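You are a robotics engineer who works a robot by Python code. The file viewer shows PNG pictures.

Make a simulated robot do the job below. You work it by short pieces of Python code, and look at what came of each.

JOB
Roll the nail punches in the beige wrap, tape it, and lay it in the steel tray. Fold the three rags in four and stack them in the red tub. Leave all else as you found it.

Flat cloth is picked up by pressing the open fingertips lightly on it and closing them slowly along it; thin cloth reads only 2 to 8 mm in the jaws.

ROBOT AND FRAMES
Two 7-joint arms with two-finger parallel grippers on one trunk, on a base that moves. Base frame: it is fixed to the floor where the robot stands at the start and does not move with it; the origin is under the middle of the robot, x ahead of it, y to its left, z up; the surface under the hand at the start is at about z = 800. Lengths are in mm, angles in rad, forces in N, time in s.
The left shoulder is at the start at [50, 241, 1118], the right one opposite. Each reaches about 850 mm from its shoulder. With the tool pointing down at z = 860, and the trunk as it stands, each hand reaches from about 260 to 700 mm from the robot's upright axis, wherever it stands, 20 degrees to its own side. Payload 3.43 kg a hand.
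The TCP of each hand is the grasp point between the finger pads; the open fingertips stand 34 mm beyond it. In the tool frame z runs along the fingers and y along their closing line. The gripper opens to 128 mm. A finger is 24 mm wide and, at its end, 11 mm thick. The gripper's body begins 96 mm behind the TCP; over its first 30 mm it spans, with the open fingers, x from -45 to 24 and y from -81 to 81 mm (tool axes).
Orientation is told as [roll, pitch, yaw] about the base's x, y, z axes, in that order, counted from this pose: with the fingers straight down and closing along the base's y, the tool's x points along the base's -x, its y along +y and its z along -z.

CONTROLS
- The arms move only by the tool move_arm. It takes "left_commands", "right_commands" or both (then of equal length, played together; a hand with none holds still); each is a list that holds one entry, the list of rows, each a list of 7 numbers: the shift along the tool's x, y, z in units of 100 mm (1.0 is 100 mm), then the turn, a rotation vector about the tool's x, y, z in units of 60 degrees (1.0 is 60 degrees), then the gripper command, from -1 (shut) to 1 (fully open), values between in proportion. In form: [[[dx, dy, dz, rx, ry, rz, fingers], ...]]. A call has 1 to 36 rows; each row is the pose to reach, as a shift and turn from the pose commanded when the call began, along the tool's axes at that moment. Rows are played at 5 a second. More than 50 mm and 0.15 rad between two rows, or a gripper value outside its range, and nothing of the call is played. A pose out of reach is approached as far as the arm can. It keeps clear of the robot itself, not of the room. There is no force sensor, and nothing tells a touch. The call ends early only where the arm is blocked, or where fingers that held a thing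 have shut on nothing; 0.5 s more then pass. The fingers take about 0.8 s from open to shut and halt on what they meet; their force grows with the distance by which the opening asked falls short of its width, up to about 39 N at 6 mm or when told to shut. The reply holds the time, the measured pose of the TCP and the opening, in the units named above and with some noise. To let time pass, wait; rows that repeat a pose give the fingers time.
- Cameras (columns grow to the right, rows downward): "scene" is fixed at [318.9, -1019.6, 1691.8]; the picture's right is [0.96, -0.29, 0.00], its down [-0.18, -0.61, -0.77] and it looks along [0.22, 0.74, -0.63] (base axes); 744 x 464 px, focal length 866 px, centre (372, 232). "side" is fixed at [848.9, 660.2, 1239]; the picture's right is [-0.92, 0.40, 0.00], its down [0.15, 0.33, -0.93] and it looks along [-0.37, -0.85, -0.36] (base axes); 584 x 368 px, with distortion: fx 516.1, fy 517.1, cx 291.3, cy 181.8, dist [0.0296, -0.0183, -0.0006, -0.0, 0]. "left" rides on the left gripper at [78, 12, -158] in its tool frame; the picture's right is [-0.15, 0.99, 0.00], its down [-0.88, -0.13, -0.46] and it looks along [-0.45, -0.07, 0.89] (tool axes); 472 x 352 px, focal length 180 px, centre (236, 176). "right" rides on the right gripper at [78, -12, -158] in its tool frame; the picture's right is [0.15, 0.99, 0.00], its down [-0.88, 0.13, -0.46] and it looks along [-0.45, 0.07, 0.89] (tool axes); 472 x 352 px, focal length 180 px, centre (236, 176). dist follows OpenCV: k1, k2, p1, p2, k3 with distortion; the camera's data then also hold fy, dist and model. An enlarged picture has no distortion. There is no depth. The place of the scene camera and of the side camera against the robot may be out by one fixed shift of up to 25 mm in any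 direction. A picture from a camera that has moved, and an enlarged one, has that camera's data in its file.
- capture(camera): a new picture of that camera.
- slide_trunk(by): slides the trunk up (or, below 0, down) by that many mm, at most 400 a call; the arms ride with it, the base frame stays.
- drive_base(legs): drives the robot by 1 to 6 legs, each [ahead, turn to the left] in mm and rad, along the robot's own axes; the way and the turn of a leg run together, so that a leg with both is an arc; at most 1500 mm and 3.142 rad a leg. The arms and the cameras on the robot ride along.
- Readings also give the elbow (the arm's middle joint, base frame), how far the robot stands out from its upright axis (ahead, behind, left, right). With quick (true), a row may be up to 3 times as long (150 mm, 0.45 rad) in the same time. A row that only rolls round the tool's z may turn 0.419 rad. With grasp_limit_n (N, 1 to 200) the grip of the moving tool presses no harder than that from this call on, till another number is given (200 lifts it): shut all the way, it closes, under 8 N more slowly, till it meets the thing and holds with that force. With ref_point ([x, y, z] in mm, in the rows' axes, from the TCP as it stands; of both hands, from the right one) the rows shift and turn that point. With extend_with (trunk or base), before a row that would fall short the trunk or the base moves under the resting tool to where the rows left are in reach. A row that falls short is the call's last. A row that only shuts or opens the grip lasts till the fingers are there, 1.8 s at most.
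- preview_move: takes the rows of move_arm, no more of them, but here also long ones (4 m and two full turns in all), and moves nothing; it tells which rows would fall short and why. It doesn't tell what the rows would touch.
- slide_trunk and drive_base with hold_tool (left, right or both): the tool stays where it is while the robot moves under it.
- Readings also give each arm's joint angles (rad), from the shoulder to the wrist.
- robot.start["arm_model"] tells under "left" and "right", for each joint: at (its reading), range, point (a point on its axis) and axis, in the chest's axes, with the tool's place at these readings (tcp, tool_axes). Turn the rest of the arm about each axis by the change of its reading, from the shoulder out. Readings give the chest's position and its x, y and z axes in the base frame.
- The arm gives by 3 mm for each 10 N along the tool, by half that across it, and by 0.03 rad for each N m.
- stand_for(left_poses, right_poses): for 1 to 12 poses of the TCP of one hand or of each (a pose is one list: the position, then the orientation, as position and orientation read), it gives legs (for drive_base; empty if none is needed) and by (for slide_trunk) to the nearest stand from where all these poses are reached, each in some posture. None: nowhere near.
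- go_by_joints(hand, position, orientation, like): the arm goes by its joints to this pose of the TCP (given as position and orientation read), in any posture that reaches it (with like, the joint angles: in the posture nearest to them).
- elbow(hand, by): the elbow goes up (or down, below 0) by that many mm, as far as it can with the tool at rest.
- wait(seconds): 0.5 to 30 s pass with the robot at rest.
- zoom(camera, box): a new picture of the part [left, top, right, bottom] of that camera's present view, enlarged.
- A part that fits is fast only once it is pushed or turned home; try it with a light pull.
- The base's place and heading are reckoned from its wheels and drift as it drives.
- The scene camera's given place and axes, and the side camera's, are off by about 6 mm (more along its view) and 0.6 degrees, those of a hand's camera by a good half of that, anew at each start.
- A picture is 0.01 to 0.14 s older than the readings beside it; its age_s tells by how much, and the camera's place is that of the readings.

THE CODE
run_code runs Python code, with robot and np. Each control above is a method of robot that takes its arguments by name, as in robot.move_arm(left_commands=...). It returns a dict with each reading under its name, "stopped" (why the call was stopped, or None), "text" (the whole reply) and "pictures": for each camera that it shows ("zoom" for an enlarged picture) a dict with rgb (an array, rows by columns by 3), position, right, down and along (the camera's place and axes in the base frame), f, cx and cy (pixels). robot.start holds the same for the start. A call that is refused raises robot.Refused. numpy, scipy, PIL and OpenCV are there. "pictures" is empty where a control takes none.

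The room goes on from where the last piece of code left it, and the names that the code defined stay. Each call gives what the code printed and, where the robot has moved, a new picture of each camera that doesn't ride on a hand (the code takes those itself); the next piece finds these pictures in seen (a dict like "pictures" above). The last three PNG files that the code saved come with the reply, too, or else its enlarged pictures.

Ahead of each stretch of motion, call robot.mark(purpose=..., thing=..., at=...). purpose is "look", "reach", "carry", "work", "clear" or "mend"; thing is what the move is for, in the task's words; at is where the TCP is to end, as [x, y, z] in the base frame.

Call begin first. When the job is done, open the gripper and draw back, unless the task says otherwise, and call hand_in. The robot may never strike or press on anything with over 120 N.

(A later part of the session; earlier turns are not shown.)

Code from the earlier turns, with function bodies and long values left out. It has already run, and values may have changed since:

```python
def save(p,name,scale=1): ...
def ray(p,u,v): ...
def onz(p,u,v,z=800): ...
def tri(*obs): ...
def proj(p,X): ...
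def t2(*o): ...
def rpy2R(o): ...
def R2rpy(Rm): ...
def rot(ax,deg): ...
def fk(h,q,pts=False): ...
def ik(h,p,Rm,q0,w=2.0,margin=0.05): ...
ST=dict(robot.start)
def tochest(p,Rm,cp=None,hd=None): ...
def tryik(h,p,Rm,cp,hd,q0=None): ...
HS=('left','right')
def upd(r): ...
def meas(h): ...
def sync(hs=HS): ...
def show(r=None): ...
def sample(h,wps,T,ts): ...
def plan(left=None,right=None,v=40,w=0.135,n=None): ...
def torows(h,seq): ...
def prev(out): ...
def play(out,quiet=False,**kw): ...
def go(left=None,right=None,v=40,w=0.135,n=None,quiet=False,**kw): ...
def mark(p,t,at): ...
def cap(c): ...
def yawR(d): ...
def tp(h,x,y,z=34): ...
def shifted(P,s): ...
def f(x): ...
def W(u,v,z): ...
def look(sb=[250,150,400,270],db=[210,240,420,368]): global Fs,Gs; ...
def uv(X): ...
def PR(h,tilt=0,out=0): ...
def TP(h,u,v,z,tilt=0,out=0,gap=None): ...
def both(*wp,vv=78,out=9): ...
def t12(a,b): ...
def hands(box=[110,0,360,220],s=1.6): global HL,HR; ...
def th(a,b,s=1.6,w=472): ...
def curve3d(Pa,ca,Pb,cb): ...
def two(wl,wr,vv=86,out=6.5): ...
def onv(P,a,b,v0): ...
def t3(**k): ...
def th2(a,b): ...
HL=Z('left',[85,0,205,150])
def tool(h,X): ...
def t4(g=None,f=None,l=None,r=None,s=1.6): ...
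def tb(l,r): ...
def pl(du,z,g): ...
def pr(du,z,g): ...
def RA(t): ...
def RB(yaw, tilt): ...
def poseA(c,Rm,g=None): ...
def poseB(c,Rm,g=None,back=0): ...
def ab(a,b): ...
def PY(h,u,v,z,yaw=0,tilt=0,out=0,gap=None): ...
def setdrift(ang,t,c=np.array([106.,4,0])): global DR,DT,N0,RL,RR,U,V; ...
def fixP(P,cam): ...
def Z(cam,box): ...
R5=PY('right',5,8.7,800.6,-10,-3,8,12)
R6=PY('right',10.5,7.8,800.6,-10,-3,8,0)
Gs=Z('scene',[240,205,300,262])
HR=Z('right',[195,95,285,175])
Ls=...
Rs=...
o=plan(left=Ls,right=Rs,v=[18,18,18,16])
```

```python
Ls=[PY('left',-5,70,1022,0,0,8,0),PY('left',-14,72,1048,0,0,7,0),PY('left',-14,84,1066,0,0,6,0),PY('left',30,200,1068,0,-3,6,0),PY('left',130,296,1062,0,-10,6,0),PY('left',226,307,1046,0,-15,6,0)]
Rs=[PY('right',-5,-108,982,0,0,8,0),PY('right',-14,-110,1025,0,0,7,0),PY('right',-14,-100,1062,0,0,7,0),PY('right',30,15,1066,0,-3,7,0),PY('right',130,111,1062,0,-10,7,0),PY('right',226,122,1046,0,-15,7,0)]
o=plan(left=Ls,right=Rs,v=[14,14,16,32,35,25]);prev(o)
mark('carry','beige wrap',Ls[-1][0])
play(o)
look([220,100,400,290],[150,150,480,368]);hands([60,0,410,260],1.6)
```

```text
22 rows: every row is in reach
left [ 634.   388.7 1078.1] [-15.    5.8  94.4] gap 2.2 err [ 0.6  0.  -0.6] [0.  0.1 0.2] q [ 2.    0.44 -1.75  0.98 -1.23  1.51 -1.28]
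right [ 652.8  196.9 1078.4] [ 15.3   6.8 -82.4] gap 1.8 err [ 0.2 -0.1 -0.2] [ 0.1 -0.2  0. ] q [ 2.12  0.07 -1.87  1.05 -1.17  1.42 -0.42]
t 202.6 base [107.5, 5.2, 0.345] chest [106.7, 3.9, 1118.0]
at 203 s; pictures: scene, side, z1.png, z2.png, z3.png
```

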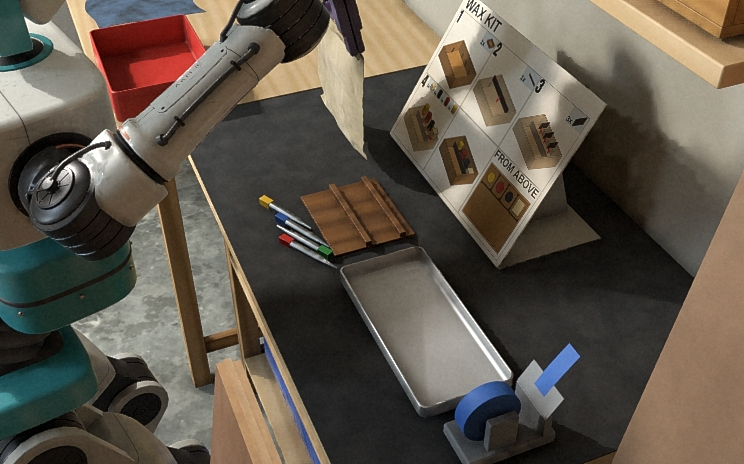

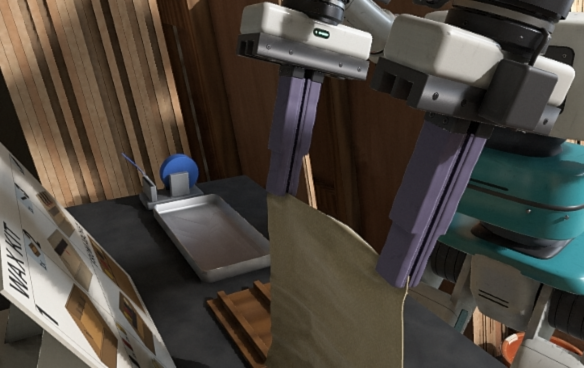

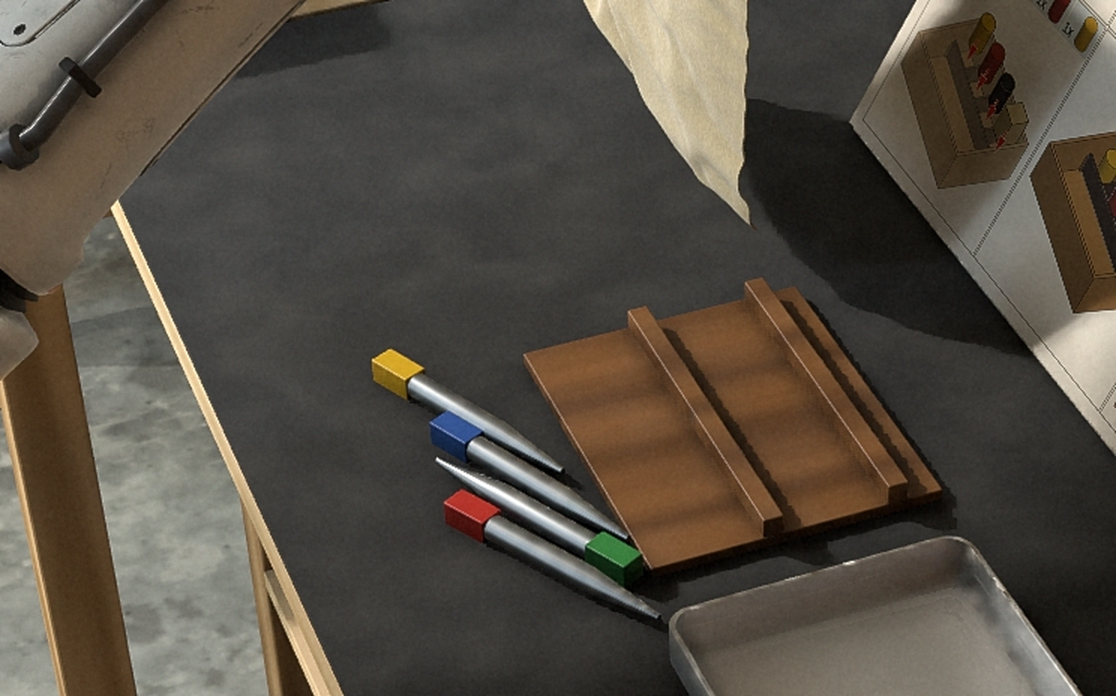

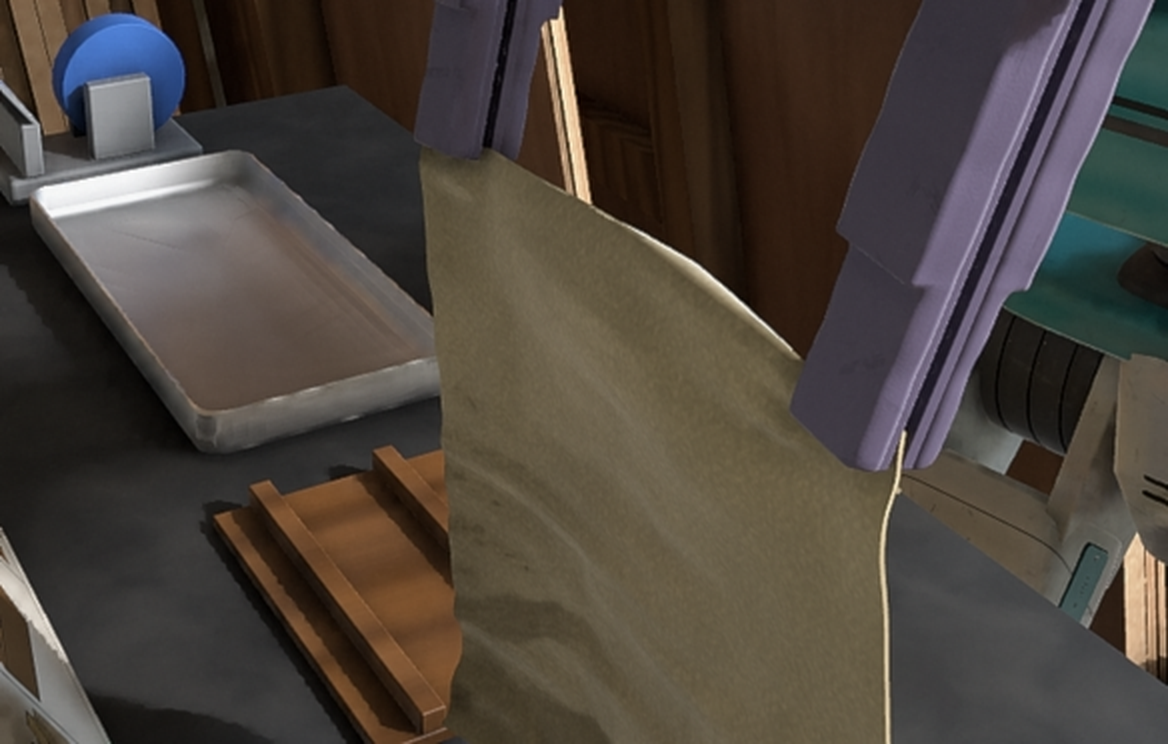

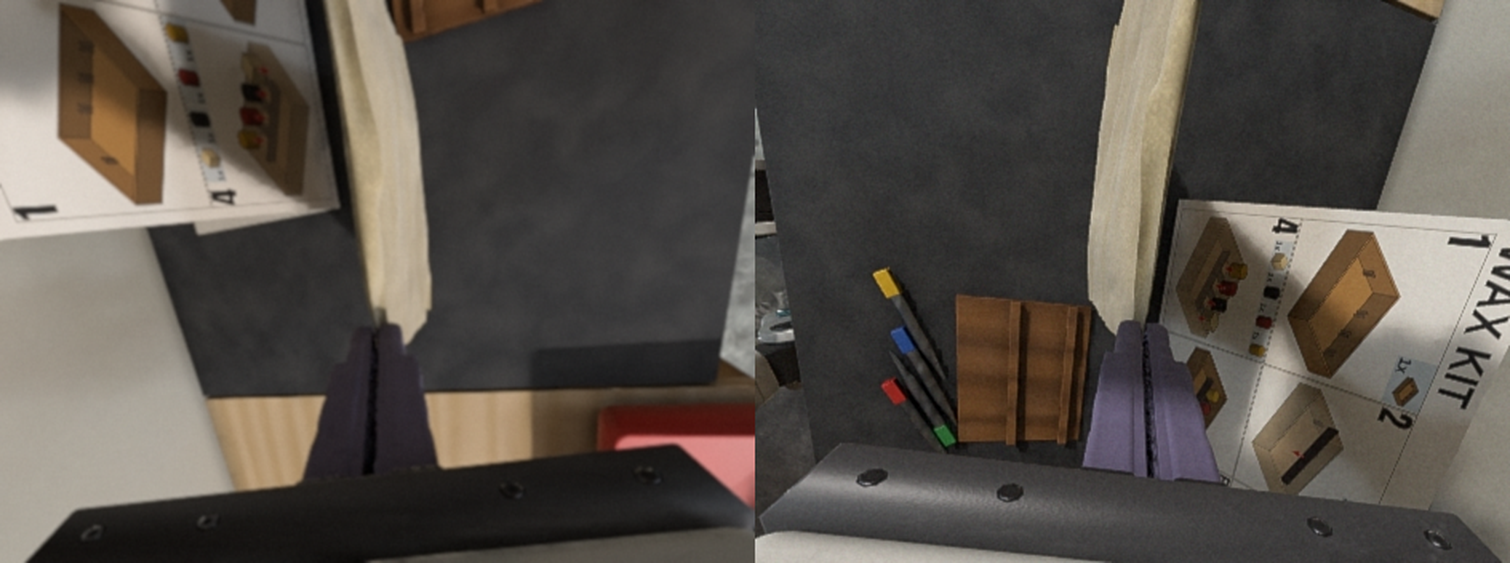

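```python
for nme,p,z in [('yh',(372,359),813),('yh2',(390,349),813),('yt',(563,470),805),('bh',(430,421),813),('bh2',(447,412),813),('bt',(626,537),805),('gt',(437,460),805),('gh',(624,564),813),('gh2',(642,553),813),('rh',(445,501),813),('rh2',(463,489),813),('rt',(660,618),805),('rack',(524,355),805.5),('rack2',(652,570),805.5),('tray',(670,620),820),('cloth',(750,223),818)]:
    print(nme,uv(onz(Gs,p[0]/1.5,p[1]/1.5,z)))
print(onv(Gs,750/1.5,223/1.5,105))
```

```text
yh [ 36.  104.5 813. ]
yh2 [ 46.  108.8 813. ]
yt [ 95.1   2.6 805. ]
bh [ 47.4  49.4 813. ]
bh2 [ 56.6  52.9 813. ]
bt [105.6 -52.1 805. ]
gt [ 44.4  30.7 805. ]
gh [ 95.8 -77.8 813. ]
gh2 [105.5 -73.8 813. ]
rh [ 36.8  -8.  813. ]
rh2 [ 46.7  -3.  813. ]
rt [ 101.1 -107.9  805. ]
rack [105.7  90.5 805.5]
rack2 [108.5 -77.8 805.5]
tray [  99.1 -126.6  820. ]
cloth [238.1 135.5 818. ]
[226.2 105.  840.6]
at 203 s; pictures: none, as the robot has not moved
```

```python
pts=[(236,1034),(226,1018),(160,962),(70,884),(14,832),(0,812),(-3,803.5)]
Ls=[PY('left',u-2,322,z,0,-15 if z>850 else (-10 if z>820 else -4),6,0) for u,z in pts]
Rs=[PY('right',u-3,137,z,0,-15 if z>850 else (-10 if z>820 else -4),7,0) for u,z in pts]
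o=plan(left=Ls,right=Rs,v=[12,14,26,30,24,14,7]);prev(o)
mark('carry','beige wrap',Ls[-1][0])
play(o)
look([200,80,400,240],[250,200,584,368]);hands([0,0,472,300],1.6)
```

```text
20 rows: every row is in reach
left [407.7 381.4 837.6] [-4.1  6.3 95.2] gap 2.2 err [-0.7  0.2  0.4] [-0.3 -0.1 -0.1] q [ 1.82  1.07 -2.02  2.03 -1.52  1.18 -0.9 ]
right [427.1 190.  837.1] [  4.    6.8 -84. ] gap 1.8 err [ 0.5  0.7 -0.1] [-0.2  0.  -0.2] q [ 1.94 -0.02 -2.07  1.8  -1.4   0.94  0.39]
t 208.0 base [107.5, 5.1, 0.345] chest [106.3, 3.8, 1118.1]
at 208 s; pictures: scene, side, z1.png, z2.png, z3.png
```

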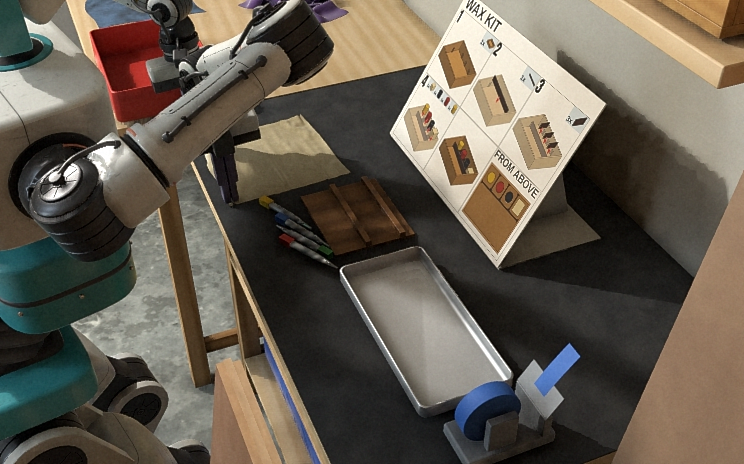

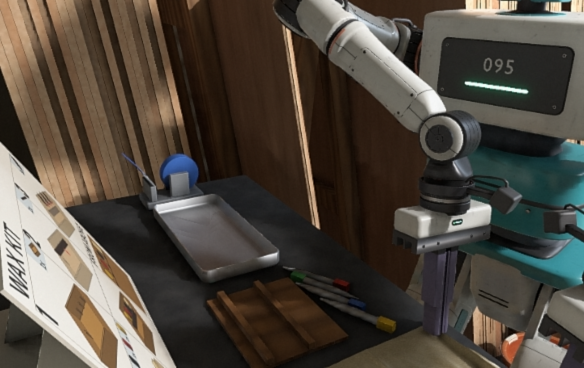

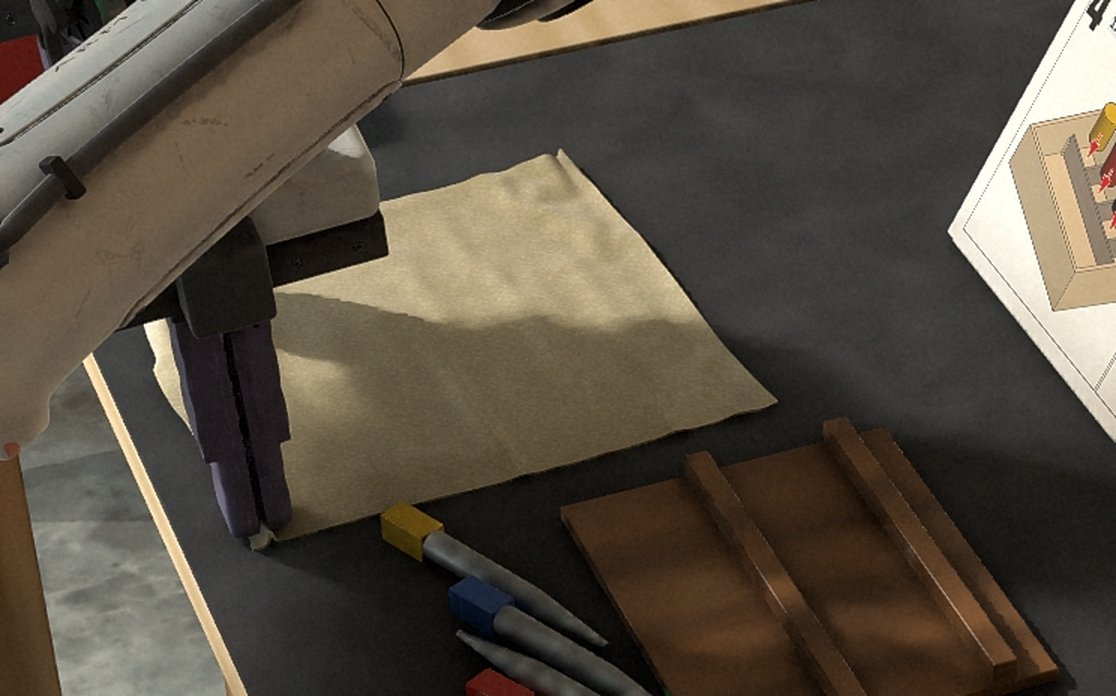

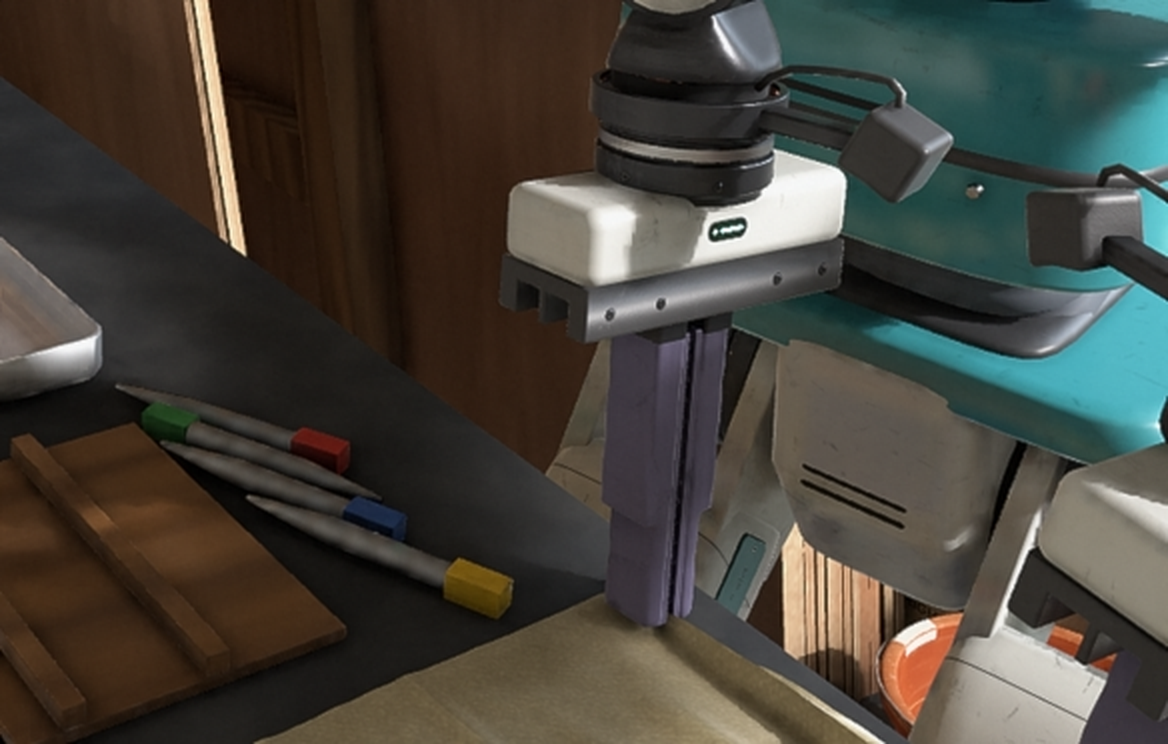

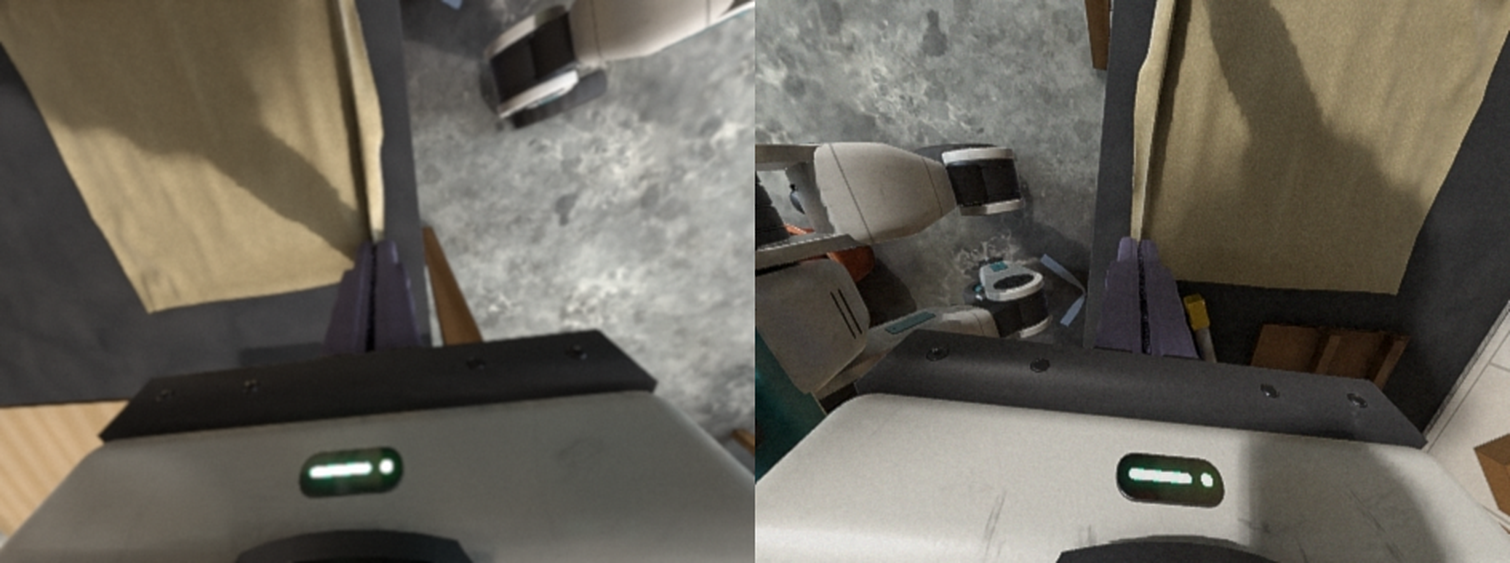

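```python
am=robot.start['arm_model']
for h in HS:
    js=am[h]['joints'] if 'joints' in am[h] else am[h]
    print(h,[j['range'] for j in js] if isinstance(js,list) else js)
for nme,p,z in [('fr',(777,402),801),('fl',(560,150),803),('nr',(252,548),801),('e',(275,541),801),('mid',(520,476),801)]:
    print(nme,uv(onz(Gs,p[0]/1.5,p[1]/1.5,z)))
print(uv(onz(HR,1396/1.6-472,293/1.6,801)),uv(onz(HR,1180/1.6-472,281/1.6,801)),uv(onz(HL,150/1.6,312/1.6,801)),uv(onz(HL,338/1.6,282/1.6,801)))
a=Z('scene',[250,185,350,280]);save(a,'z1.png',1.5);Pa=a
b=Z('side',[275,255,405,340]);save(b,'z2.png',2);Pb=b
```

```text
left {'at': [2.37487, 0.58189, -2.12092, 1.21231, -0.94806, 1.75964, -2.63702], 'range': [[-1.15192, 2.96706], [-0.40143, 2.56563], [-2.56563, 2.56563], [0.03491, 2.51327], [-2.86234, 2.86234], [-2.00713, 2.00713], [-3.00197, 3.00197]], 'point': [[50.0, 176.7, 0.0], [50.0, 241.1, 0.0], [103.9, 292.3, 56.0], [243.7, 397.3, 186.0], [332.2, 367.0, 215.5], [507.7, 270.3, 253.7], [507.7, 270.3, 198.7]], 'axis': [[0.0, -1.0, 0.0], [-0.7202, 0.0, 0.6938], [-0.5796, -0.5496, -0.6017], [0.4146, 0.4368, -0.7983], [-0.8603, 0.4741, -0.1874], [0.4827, 0.8758, -0.0007], [0.0006, 0.0004, 1.0]], 'slides': [False, False, False, False, False, False, False], 'tcp': [507.6, 270.2, 17.7], 'tool_axes': [[-1.0, -0.0008, 0.0006], [-0.0008, 1.0, -0.0004], [-0.0006, -0.0004, -1.0]]}
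right {'at': [2.36335, 0.55746, -1.85022, 1.62001, -0.90495, 1.71007, -2.12808], 'range': [[-1.15192, 2.96706], [-0.40143, 2.56563], [-2.56563, 2.56563], [0.03491, 2.51327], [-2.86234, 2.86234], [-2.00713, 2.00713], [-3.00197, 3.00197]], 'point': [[50.0, -176.8, 0.0], [50.0, -241.2, 0.0], [105.4, -290.3, 56.2], [245.8, -388.8, 190.7], [308.5, -317.9, 216.3], [415.2, -146.4, 244.5], [415.2, -146.4, 189.5]], 'axis': [[0.0, -1.0, 0.0], [0.7121, 0.0, -0.702], [0.5958, -0.529, 0.6044], [-0.5821, 0.2341, 0.7787], [0.5234, 0.8407, 0.1385], [-0.8489, 0.5285, -0.0003], [0.0001, -0.0004, -1.0]], 'slides': [False, False, False, False, False, False, False], 'tcp': [415.2, -146.4, 8.5], 'tool_axes': [[-1.0, -0.0003, -0.0001], [-0.0003, 1.0, -0.0004], [0.0001, -0.0004, -1.0]]}
fr [213.4 132.6 801. ]
fl [191.2 351.2 803. ]
nr [-13.9 117.2 801. ]
e [ -4.3 118.2 801. ]
mid [ 98.8 123.2 801. ]
[219.  131.6 801. ] [ 33.6 121.8 801. ] [194.7 348.3 801. ] [ 27.  339.5 801. ]
at 208 s; pictures: z1.png, z2.png
```

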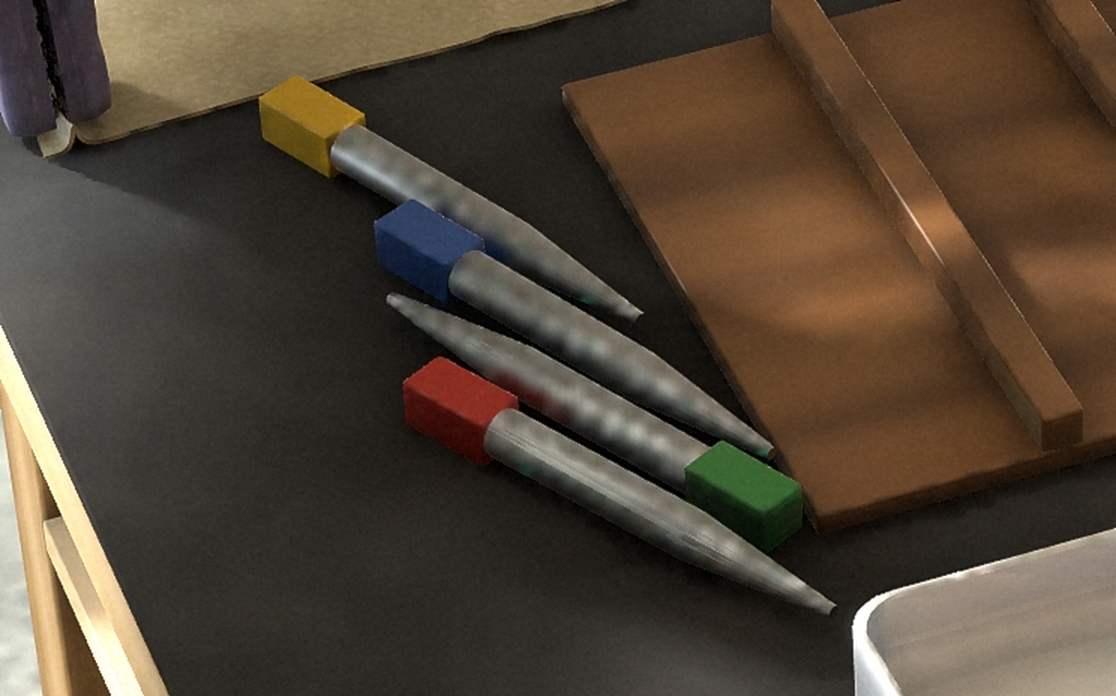

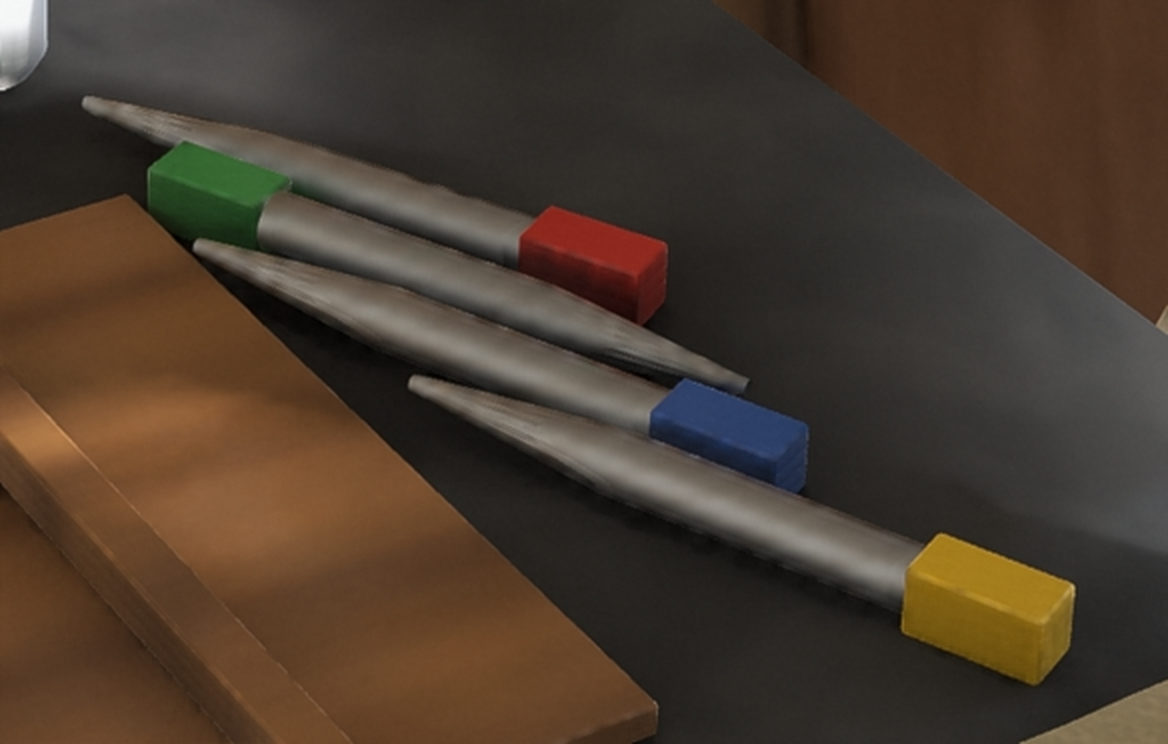

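```python
def tt(a,b):
    X,e=tri((Pa,a[0]/1.5,a[1]/1.5),(Pb,b[0]/2,b[1]/2));return uv(X),e
D={'y':dict(h=[((259,97),(1075,586)),((299,75),(1043,624)),((364,114),(906,570)),((331,138),(940,533))],t=((639,316),(412,382))),
'b':dict(h=[((375,224),(809,424)),((412,199),(777,454)),((484,240),(651,408))],t=((773,452),(197,246))),
'g':dict(h=[((765,513),(183,142)),((801,485),(148,170)),((722,440),(262,203)),((686,468),(292,179))],t=((389,299),(746,384))),
'r':dict(h=[((403,382),(668,244)),((441,356),(639,276)),((518,399),(520,235)),((484,426),(553,206))],t=((833,609),(85,102)))}
for k,d in D.items():
    print(k,[tt(*x) for x in d['h']],tt(*d['t']))
print(tt((562,88),(657,702)),tt((818,516),(127,195)))
```

```text
y [(array([ 36.6, 107.1, 810.4]), [0.1, 0.1]), (array([ 47.5, 112.2, 810.4]), [0.1, 0.1]), (array([ 57.6,  91.1, 810.7]), [0.3, 0.3]), (array([ 47.3,  85.8, 810.6]), [0.3, 0.3])] (array([ 94.7,   2.2, 805.7]), [0.3, 0.3])
b [(array([ 47.4,  50.9, 810.5]), [0.2, 0.2]), (array([ 57.8,  55.9, 811.1]), [0.3, 0.3]), (array([ 68.5,  35. , 811.2]), [0.2, 0.2])] (array([106.4, -53.4, 805.6]), [0.2, 0.2])
g [(array([ 95.7, -78.1, 811.1]), [0.3, 0.3]), (array([106.1, -72.4, 811.2]), [0.2, 0.2]), (array([ 94.5, -51.9, 811.7]), [0.9, 0.9]), (array([ 84.6, -57.3, 811. ]), [0.5, 0.5])] (array([ 44.3,  29.8, 805.1]), [0.2, 0.2])
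r [(array([ 36.5,  -6. , 810.8]), [0.3, 0.3]), (array([ 4.690e+01, -2.000e-01,  8.106e+02]), [0.4, 0.4]), (array([ 58.2, -21.2, 810.9]), [0.3, 0.3]), (array([ 48. , -26.7, 810.8]), [0.8, 0.8])] (array([ 100.6, -107.5,  806. ]), [0.2, 0.2])
(array([106. ,  92.2, 803.9]), [0.3, 0.3]) (array([108.4, -76.2, 804.6]), [0.2, 0.2])
at 208 s; pictures: none, as the robot has not moved
```

```python
def AX(head,tip):
    head=np.array(head,float);tip=np.array(tip,float);a=(tip-head)/np.linalg.norm(tip-head)
    return head,a,np.degrees(np.arctan2(a[0],-a[1]))
Yh,Ya,Yy=AX((42.0,109.6),(94.7,2.2));print(Yy)
c=Yh+Ya*38
Ls=[PY('left',-7,322,802.8,0,-2,6,8),PY('left',-13,322,802.8,0,-2,6,20),PY('left',-14,322,825,0,0,6,22),PY('left',0,290,880,5,0,4,24),PY('left',c[0]-8,c[1]+50,875,Yy-3,0,0,26),PY('left',c[0],c[1],840,Yy,0,0,26)]
Rs=[PY('right',-5,137,802.8,0,-2,7,8),PY('right',-9,137,802.8,0,-2,7,15),PY('right',-10,137,825,0,0,7,20),PY('right',0,60,885,0,0,7,22),PY('right',20,-110,915,0,0,7,22),PY('right',25,-190,920,0,0,7,22)]
o=plan(left=Ls,right=Rs,v=[5,4,20,35,45,25],n=[1,2,1,2,3,3]);prev(o)
mark('reach','nail punches',Ls[-1][0])
play(o,grasp_limit_n=200)
look([190,90,370,280],[250,200,584,368]);HL=Z('left',[160,20,310,170]);save(HL,'z3.png',2)
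```

```text
26.13667949905161
17 rows: every row is in reach
left [499.3 139.  874.1] [  0.2  -0.2 122. ] gap 25.6 err [0.2 0.  0.1] [0.1 0.3 0.1] q [ 1.85  0.17 -1.92  1.66 -1.31  1.26  0.04]
right [ 492.2 -132.5  953.6] [  0.1   6.9 -84.4] gap 20.5 err [-0.3  0.2 -0.1] [-0.1 -0.1 -0.1] q [ 2.33  1.27 -2.11  2.35 -1.25  1.44 -0.3 ]
t 211.9 base [107.5, 5.2, 0.345] chest [106.5, 4.0, 1118.6]
at 212 s; pictures: scene, side, z1.png, z2.png, z3.png
```

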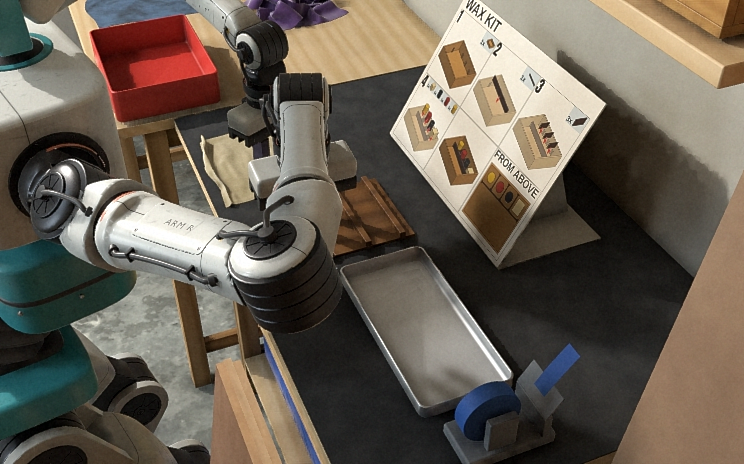

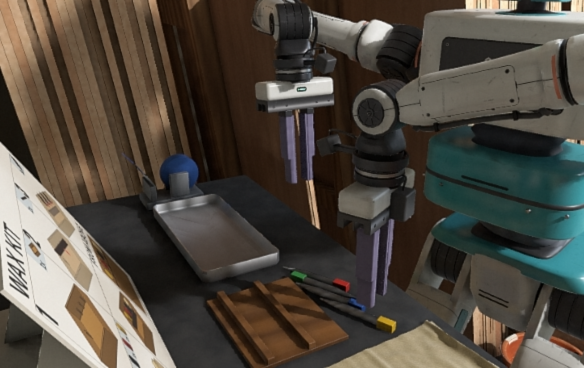

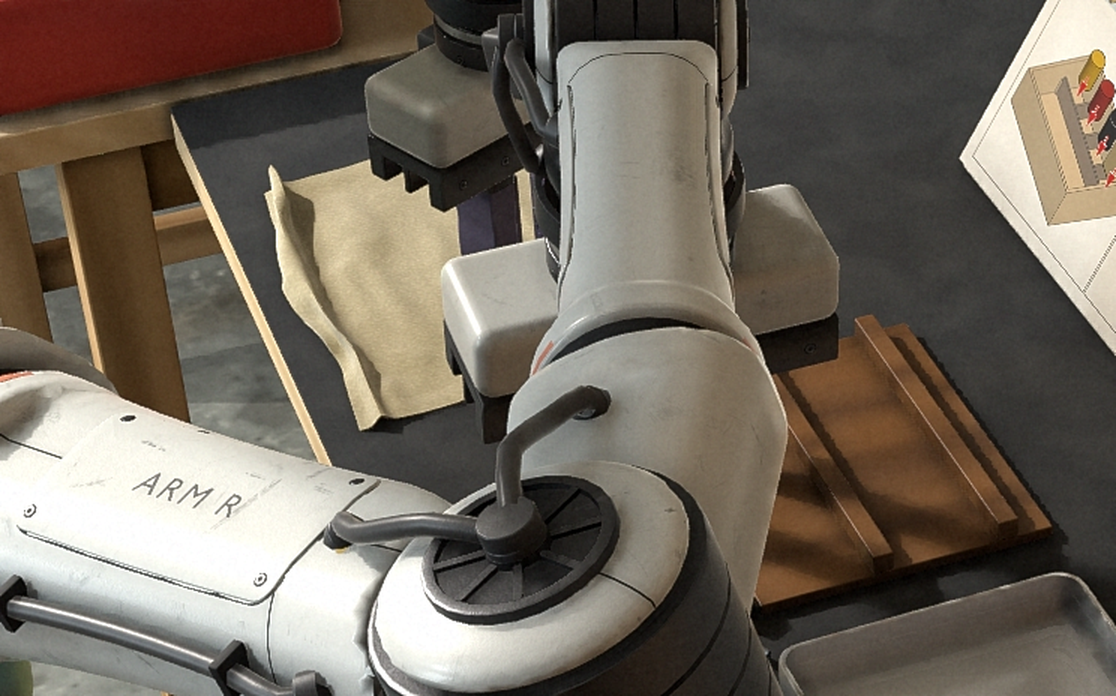

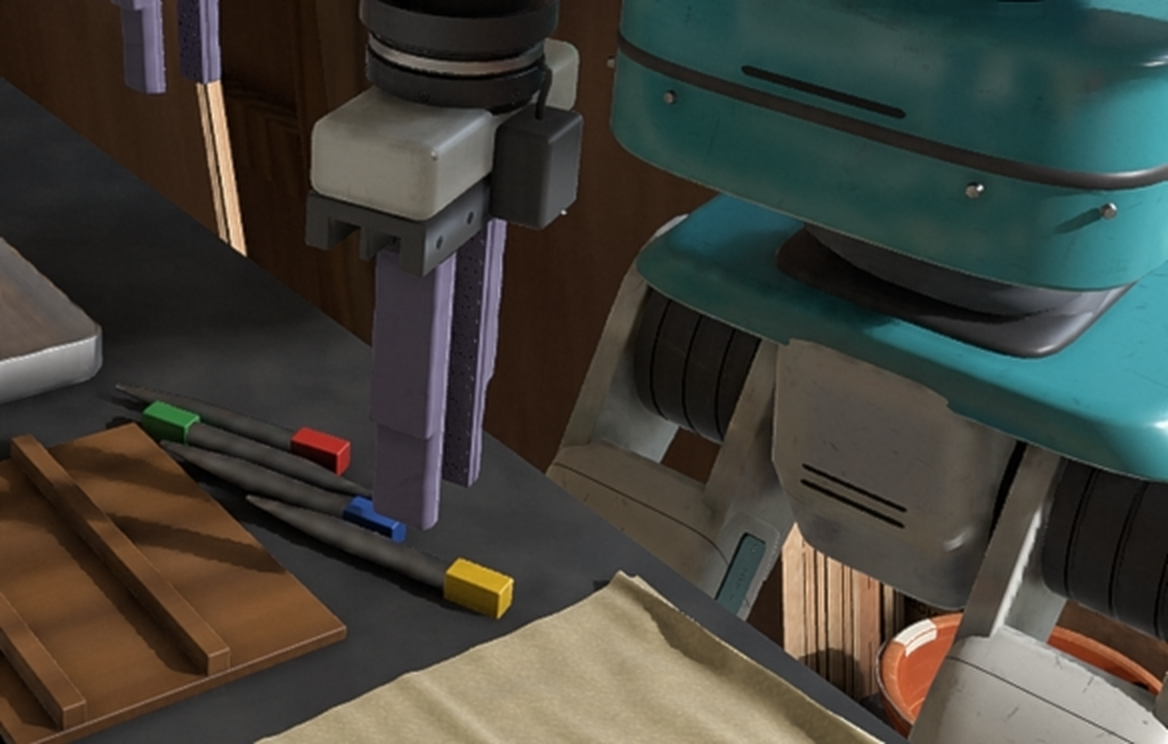

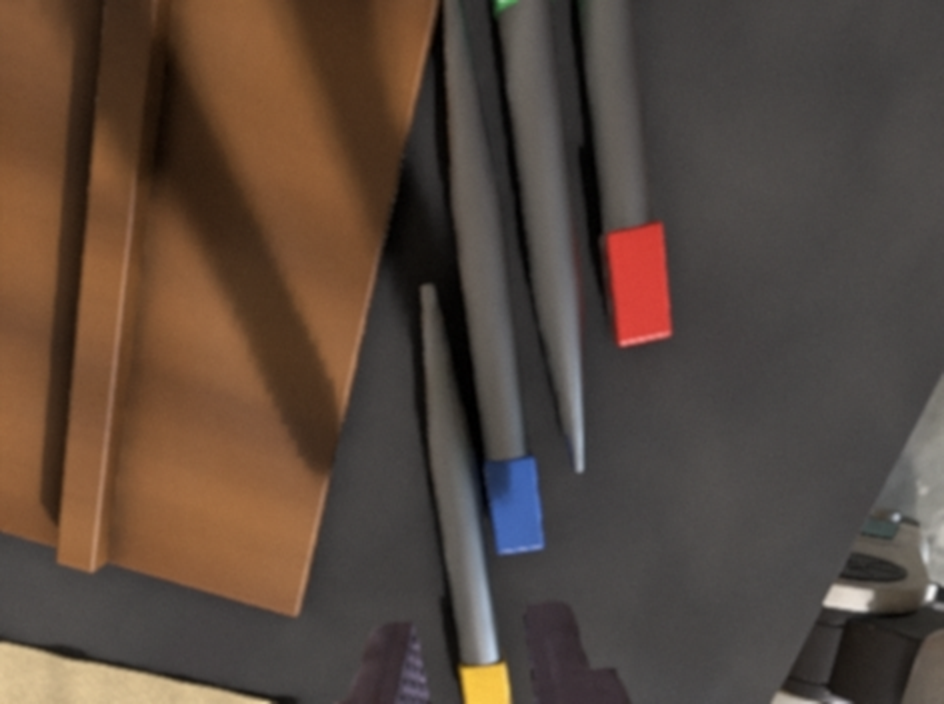

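```python
for n_,p,z in [('yt',(428,285),806.5),('yb',(484,664),812),('bh',(520,551),812),('bb',(510,458),812),('rh',(646,340),812),('rb',(635,228),812),('gt',(579,471),806.5),('gb',(507,8),812),('rack',(299,615),805.5)]:
    X=onz(HL,p[0]/2,p[1]/2,z);print(n_,uv(X),tool('left',X))
for p,z in [((360,431),801),((383,417),802),((378,412),810),((264,194),801),((272,165),811),((288,182),802),((282,295),801)]:
    print(p,uv(onz(Gs,p[0]/1.5,p[1]/1.5,z)))
```

```text
yt [ 93.9   1.9 806.5] [81.8  0.9 67.3]
yb [ 52.   87.5 812. ] [-13.6   0.7  62.2]
bh [ 53.  54. 812.] [16.9 14.6 62.1]
bb [ 63.2  32.4 812. ] [40.8 15.  62. ]
rh [ 41.3  -3.  812. ] [62.8 50.3 62.1]
rb [ 52.6 -23.3 812. ] [86.1 49.1 62. ]
gt [ 44.6  30.7 806.5] [34.1 32.4 67.6]
gb [ 92.4 -50.9 812. ] [128.4  25.6  61.7]
rack [105.3  91.8 805.5] [  6.1 -49.1  68.4]
(360, 431) [-21. 115. 801.]
(383, 417) [ -8.5 120.2 802. ]
(378, 412) [-11.6 114.3 810. ]
(264, 194) [-16.4 328.6 801. ]
(272, 165) [ -8.7 338.3 811. ]
(288, 182) [ -2.5 333.5 802. ]
(282, 295) [-29.  236.6 801. ]
at 212 s; pictures: none, as the robot has not moved
```

```python
BY=4.5;B0=np.array([45.6,229.0]);bb=np.array([-np.sin(np.radians(BY)),np.cos(np.radians(BY))]);bm=np.array([bb[1],-bb[0]])
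def BP(s,m): return B0+s*bb+m*bm
c=Yh+Ya*38+np.array([-0.3,-0.2])
G=PY('left',c[0],c[1],802,Yy,0,0,24)
mark('reach','nail punches',G[0])
go(left=[PY('left',c[0],c[1],815,Yy,0,0,24),G,(None,None,0)],v=[20,9,9],grasp_limit_n=25)
p=BP(15,6.4)
Ls=[PY('left',c[0],c[1]+3,822,Yy,0,0,0),PY('left',c[0]-4,c[1]+80,845,15,0,0,0),PY('left',p[0],p[1]-8,828,BY,0,0,0),PY('left',p[0],p[1],812,BY,0,0,0),PY('left',p[0],p[1],803.4,BY,0,0,0)]
mark('carry','nail punches',Ls[-1][0])
if ST['left_finger_gap']>8:
    go(left=Ls,v=[14,35,35,12,6])
HL=Z('left',[140,0,330,190]);save(HL,'z3.png',2)
Gs=Z('scene',[190,110,310,220]);save(Gs,'z1.png',1.5)
```

```text
left [498.7 139.1 836. ] [ 2.000e-01 -1.000e-01  1.219e+02] gap 12.2 err [-0.1  0.4  0. ] [-0.   0.3  0.1] q [ 1.78  0.15 -1.96  1.65 -1.37  1.21  0.06]
right [ 492.1 -132.2  953.8] [  0.1   6.8 -84.4] gap 20.5 err [-0.4  0.5  0.1] [-0.2 -0.1 -0.1] q [ 2.33  1.26 -2.11  2.35 -1.25  1.44 -0.3 ]
t 214.0 base [107.5, 5.2, 0.345] chest [106.4, 4.0, 1118.6]
left [473.8 306.7 837.1] [  0.    0.2 100.3] gap 12.2 err [-0.5  0.4 -0.3] [-0.2 -0.   0.1] q [ 1.82  0.62 -2.03  1.81 -1.44  1.22 -0.62]
right [ 492.2 -132.1  953.8] [  0.1   6.8 -84.4] gap 20.5 err [-0.3  0.6  0.1] [-0.2 -0.1 -0.1] q [ 2.33  1.26 -2.11  2.35 -1.25  1.44 -0.3 ]
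t 216.7 base [107.5, 5.2, 0.345] chest [106.4, 4.0, 1117.8]
at 217 s; pictures: scene, side, z3.png, z1.png
```

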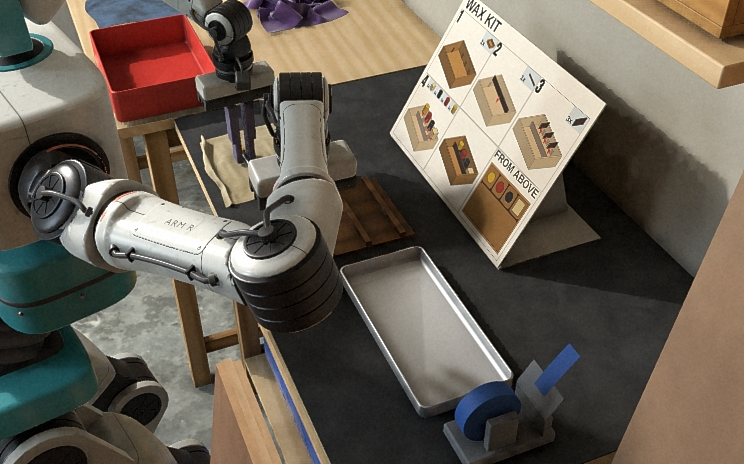

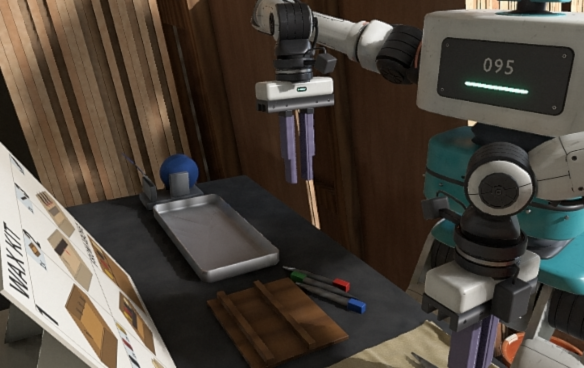

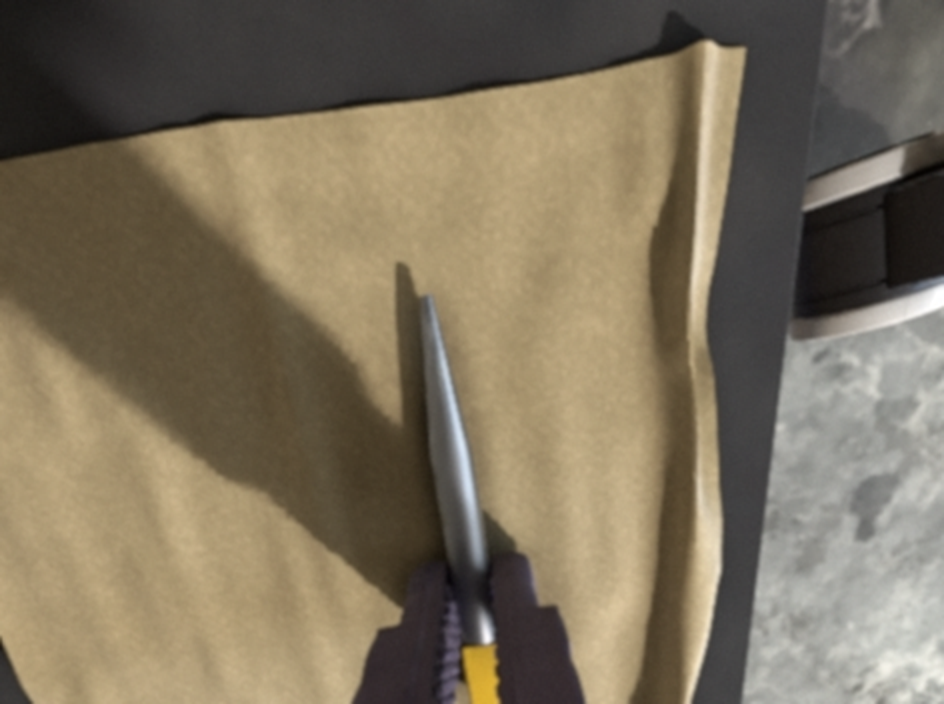

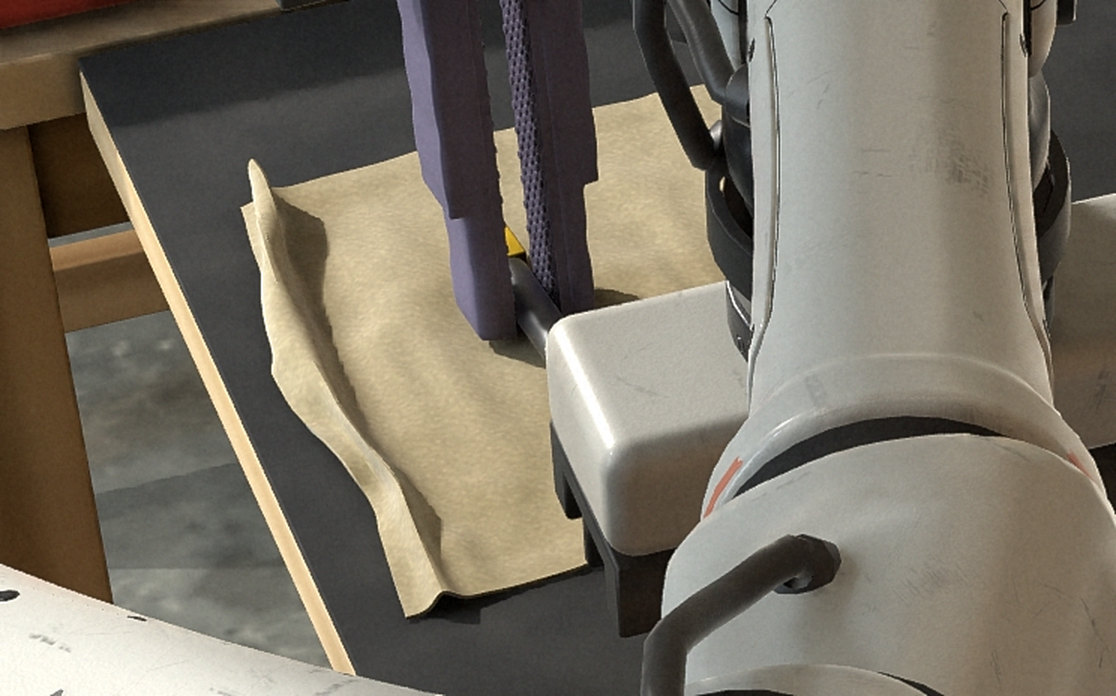

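```python
Bh,Ba,By=AX((52.6,53.6),(106.1,-53.5));print(By)
c=Bh+Ba*1.5
p=BP(15,6.4)
Ls=[PY('left',p[0],p[1],803.6,BY,0,0,20),PY('left',p[0],p[1],825,BY,0,0,22),PY('left',c[0]-6,c[1]+70,845,20,0,0,22),PY('left',c[0],c[1]+3,825,By,0,0,22),PY('left',c[0],c[1],812,By,0,0,22),PY('left',c[0],c[1],801.5,By,0,0,22)]
mark('reach','nail punches',Ls[-1][0])
go(left=Ls,v=[9,20,40,35,13,7],n=[2,1,1,1,1,1],grasp_limit_n=200)
HL=Z('left',[180,60,290,170]);save(HL,'z3.png',2)
Gs=Z('scene',[190,110,310,220]);save(Gs,'z1.png',1.5)
```

```text
26.54364819730659
left [495.8 115.6 835.5] [-2.000e-01  1.000e-01  1.223e+02] gap 20.2 err [-0.2  0.3  0. ] [ 0.  -0.3  0.1] q [ 1.78  0.09 -1.96  1.64 -1.37  1.2   0.12]
right [ 492.1 -132.2  953.8] [  0.1   6.8 -84.4] gap 20.5 err [-0.4  0.5  0.1] [-0.2 -0.1 -0.1] q [ 2.33  1.26 -2.11  2.35 -1.25  1.44 -0.3 ]
t 219.9 base [107.5, 5.2, 0.345] chest [106.4, 4.0, 1118.0]
at 220 s; pictures: scene, side, z3.png, z1.png
```

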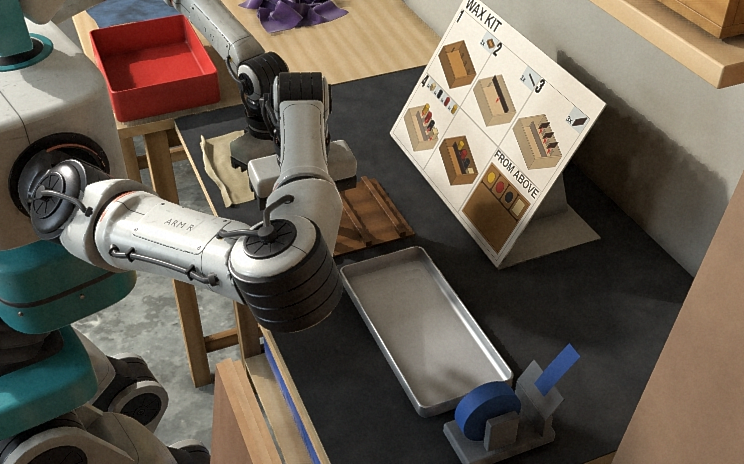

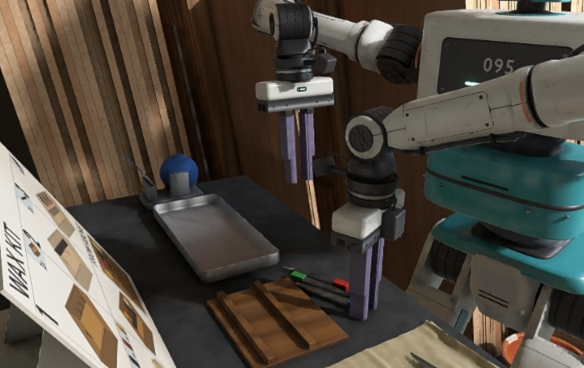

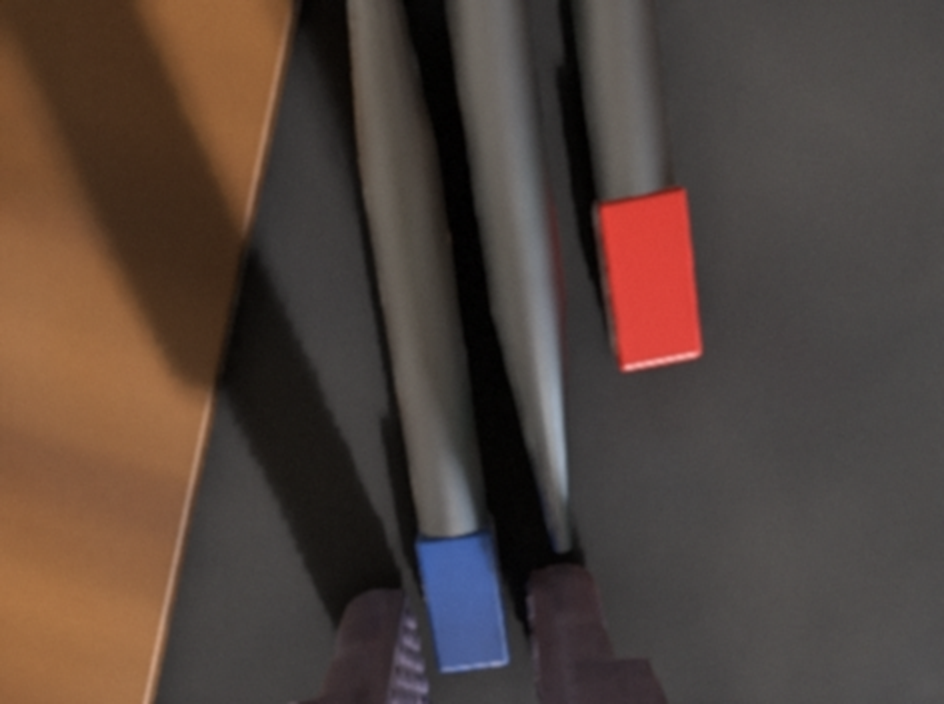

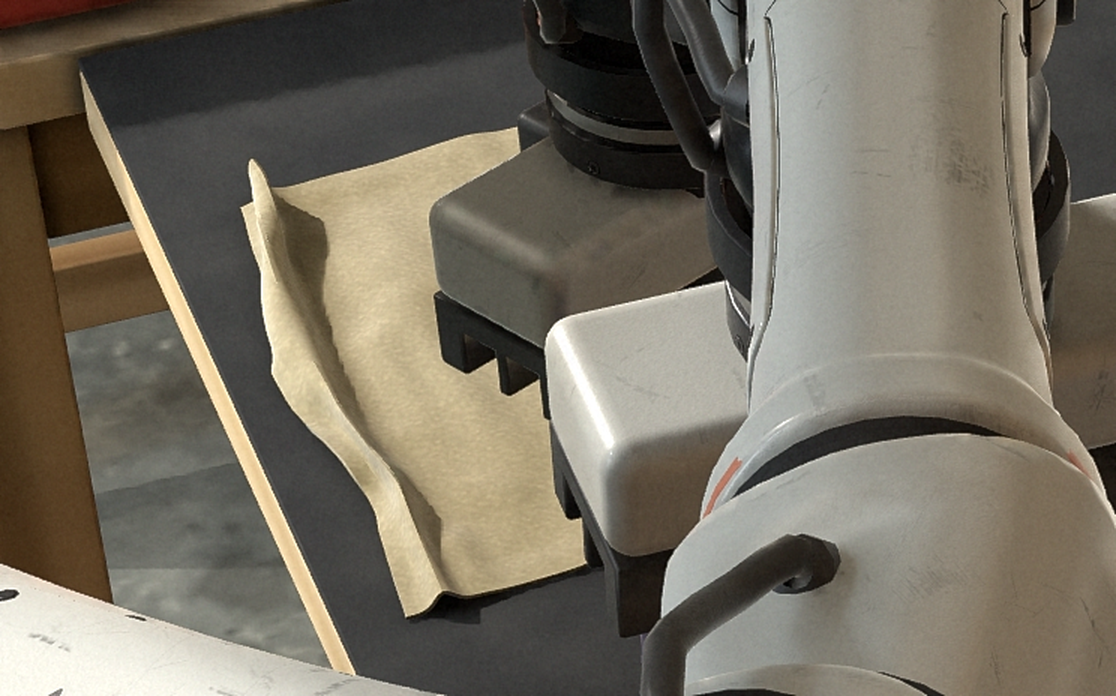

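```python
go(left=[(None,None,0)],grasp_limit_n=200,quiet=True);print(ST['left_finger_gap'])
p=BP(67.5,-6.6)
Ls=[PY('left',c[0]-1,c[1]+2,824,By,0,0,0),PY('left',c[0]-8,c[1]+110,848,15,0,0,0),PY('left',p[0]-2,p[1]-10,838,BY,0,0,0),PY('left',p[0]-1,p[1],822,BY,0,0,0)]
mark('carry','nail punches',PY('left',p[0],p[1],803,BY)[0])
go(left=Ls,v=[11,35,35,12])
HL=Z('left',[160,20,310,170]);save(HL,'z3.png',2)
Gs=Z('scene',[190,110,310,220]);save(Gs,'z1.png',1.5)
Fs=Z('side',[380,290,500,368]);save(Fs,'z2.png',2)
```

```text
11.9
left [451. 356. 856.] [1.000e-01 1.000e-01 1.005e+02] gap 11.9 err [-0.2  0.4  0. ] [-0.1  0.1  0.3] q [ 1.87  0.79 -2.04  1.87 -1.44  1.27 -0.72]
right [ 492.2 -132.2  953.8] [  0.1   6.8 -84.4] gap 20.5 err [-0.3  0.5  0.1] [-0.2 -0.1 -0.1] q [ 2.33  1.26 -2.11  2.35 -1.25  1.44 -0.3 ]
t 223.8 base [107.5, 5.2, 0.345] chest [106.5, 3.9, 1117.9]
at 224 s; pictures: scene, side, z3.png, z1.png, z2.png
```

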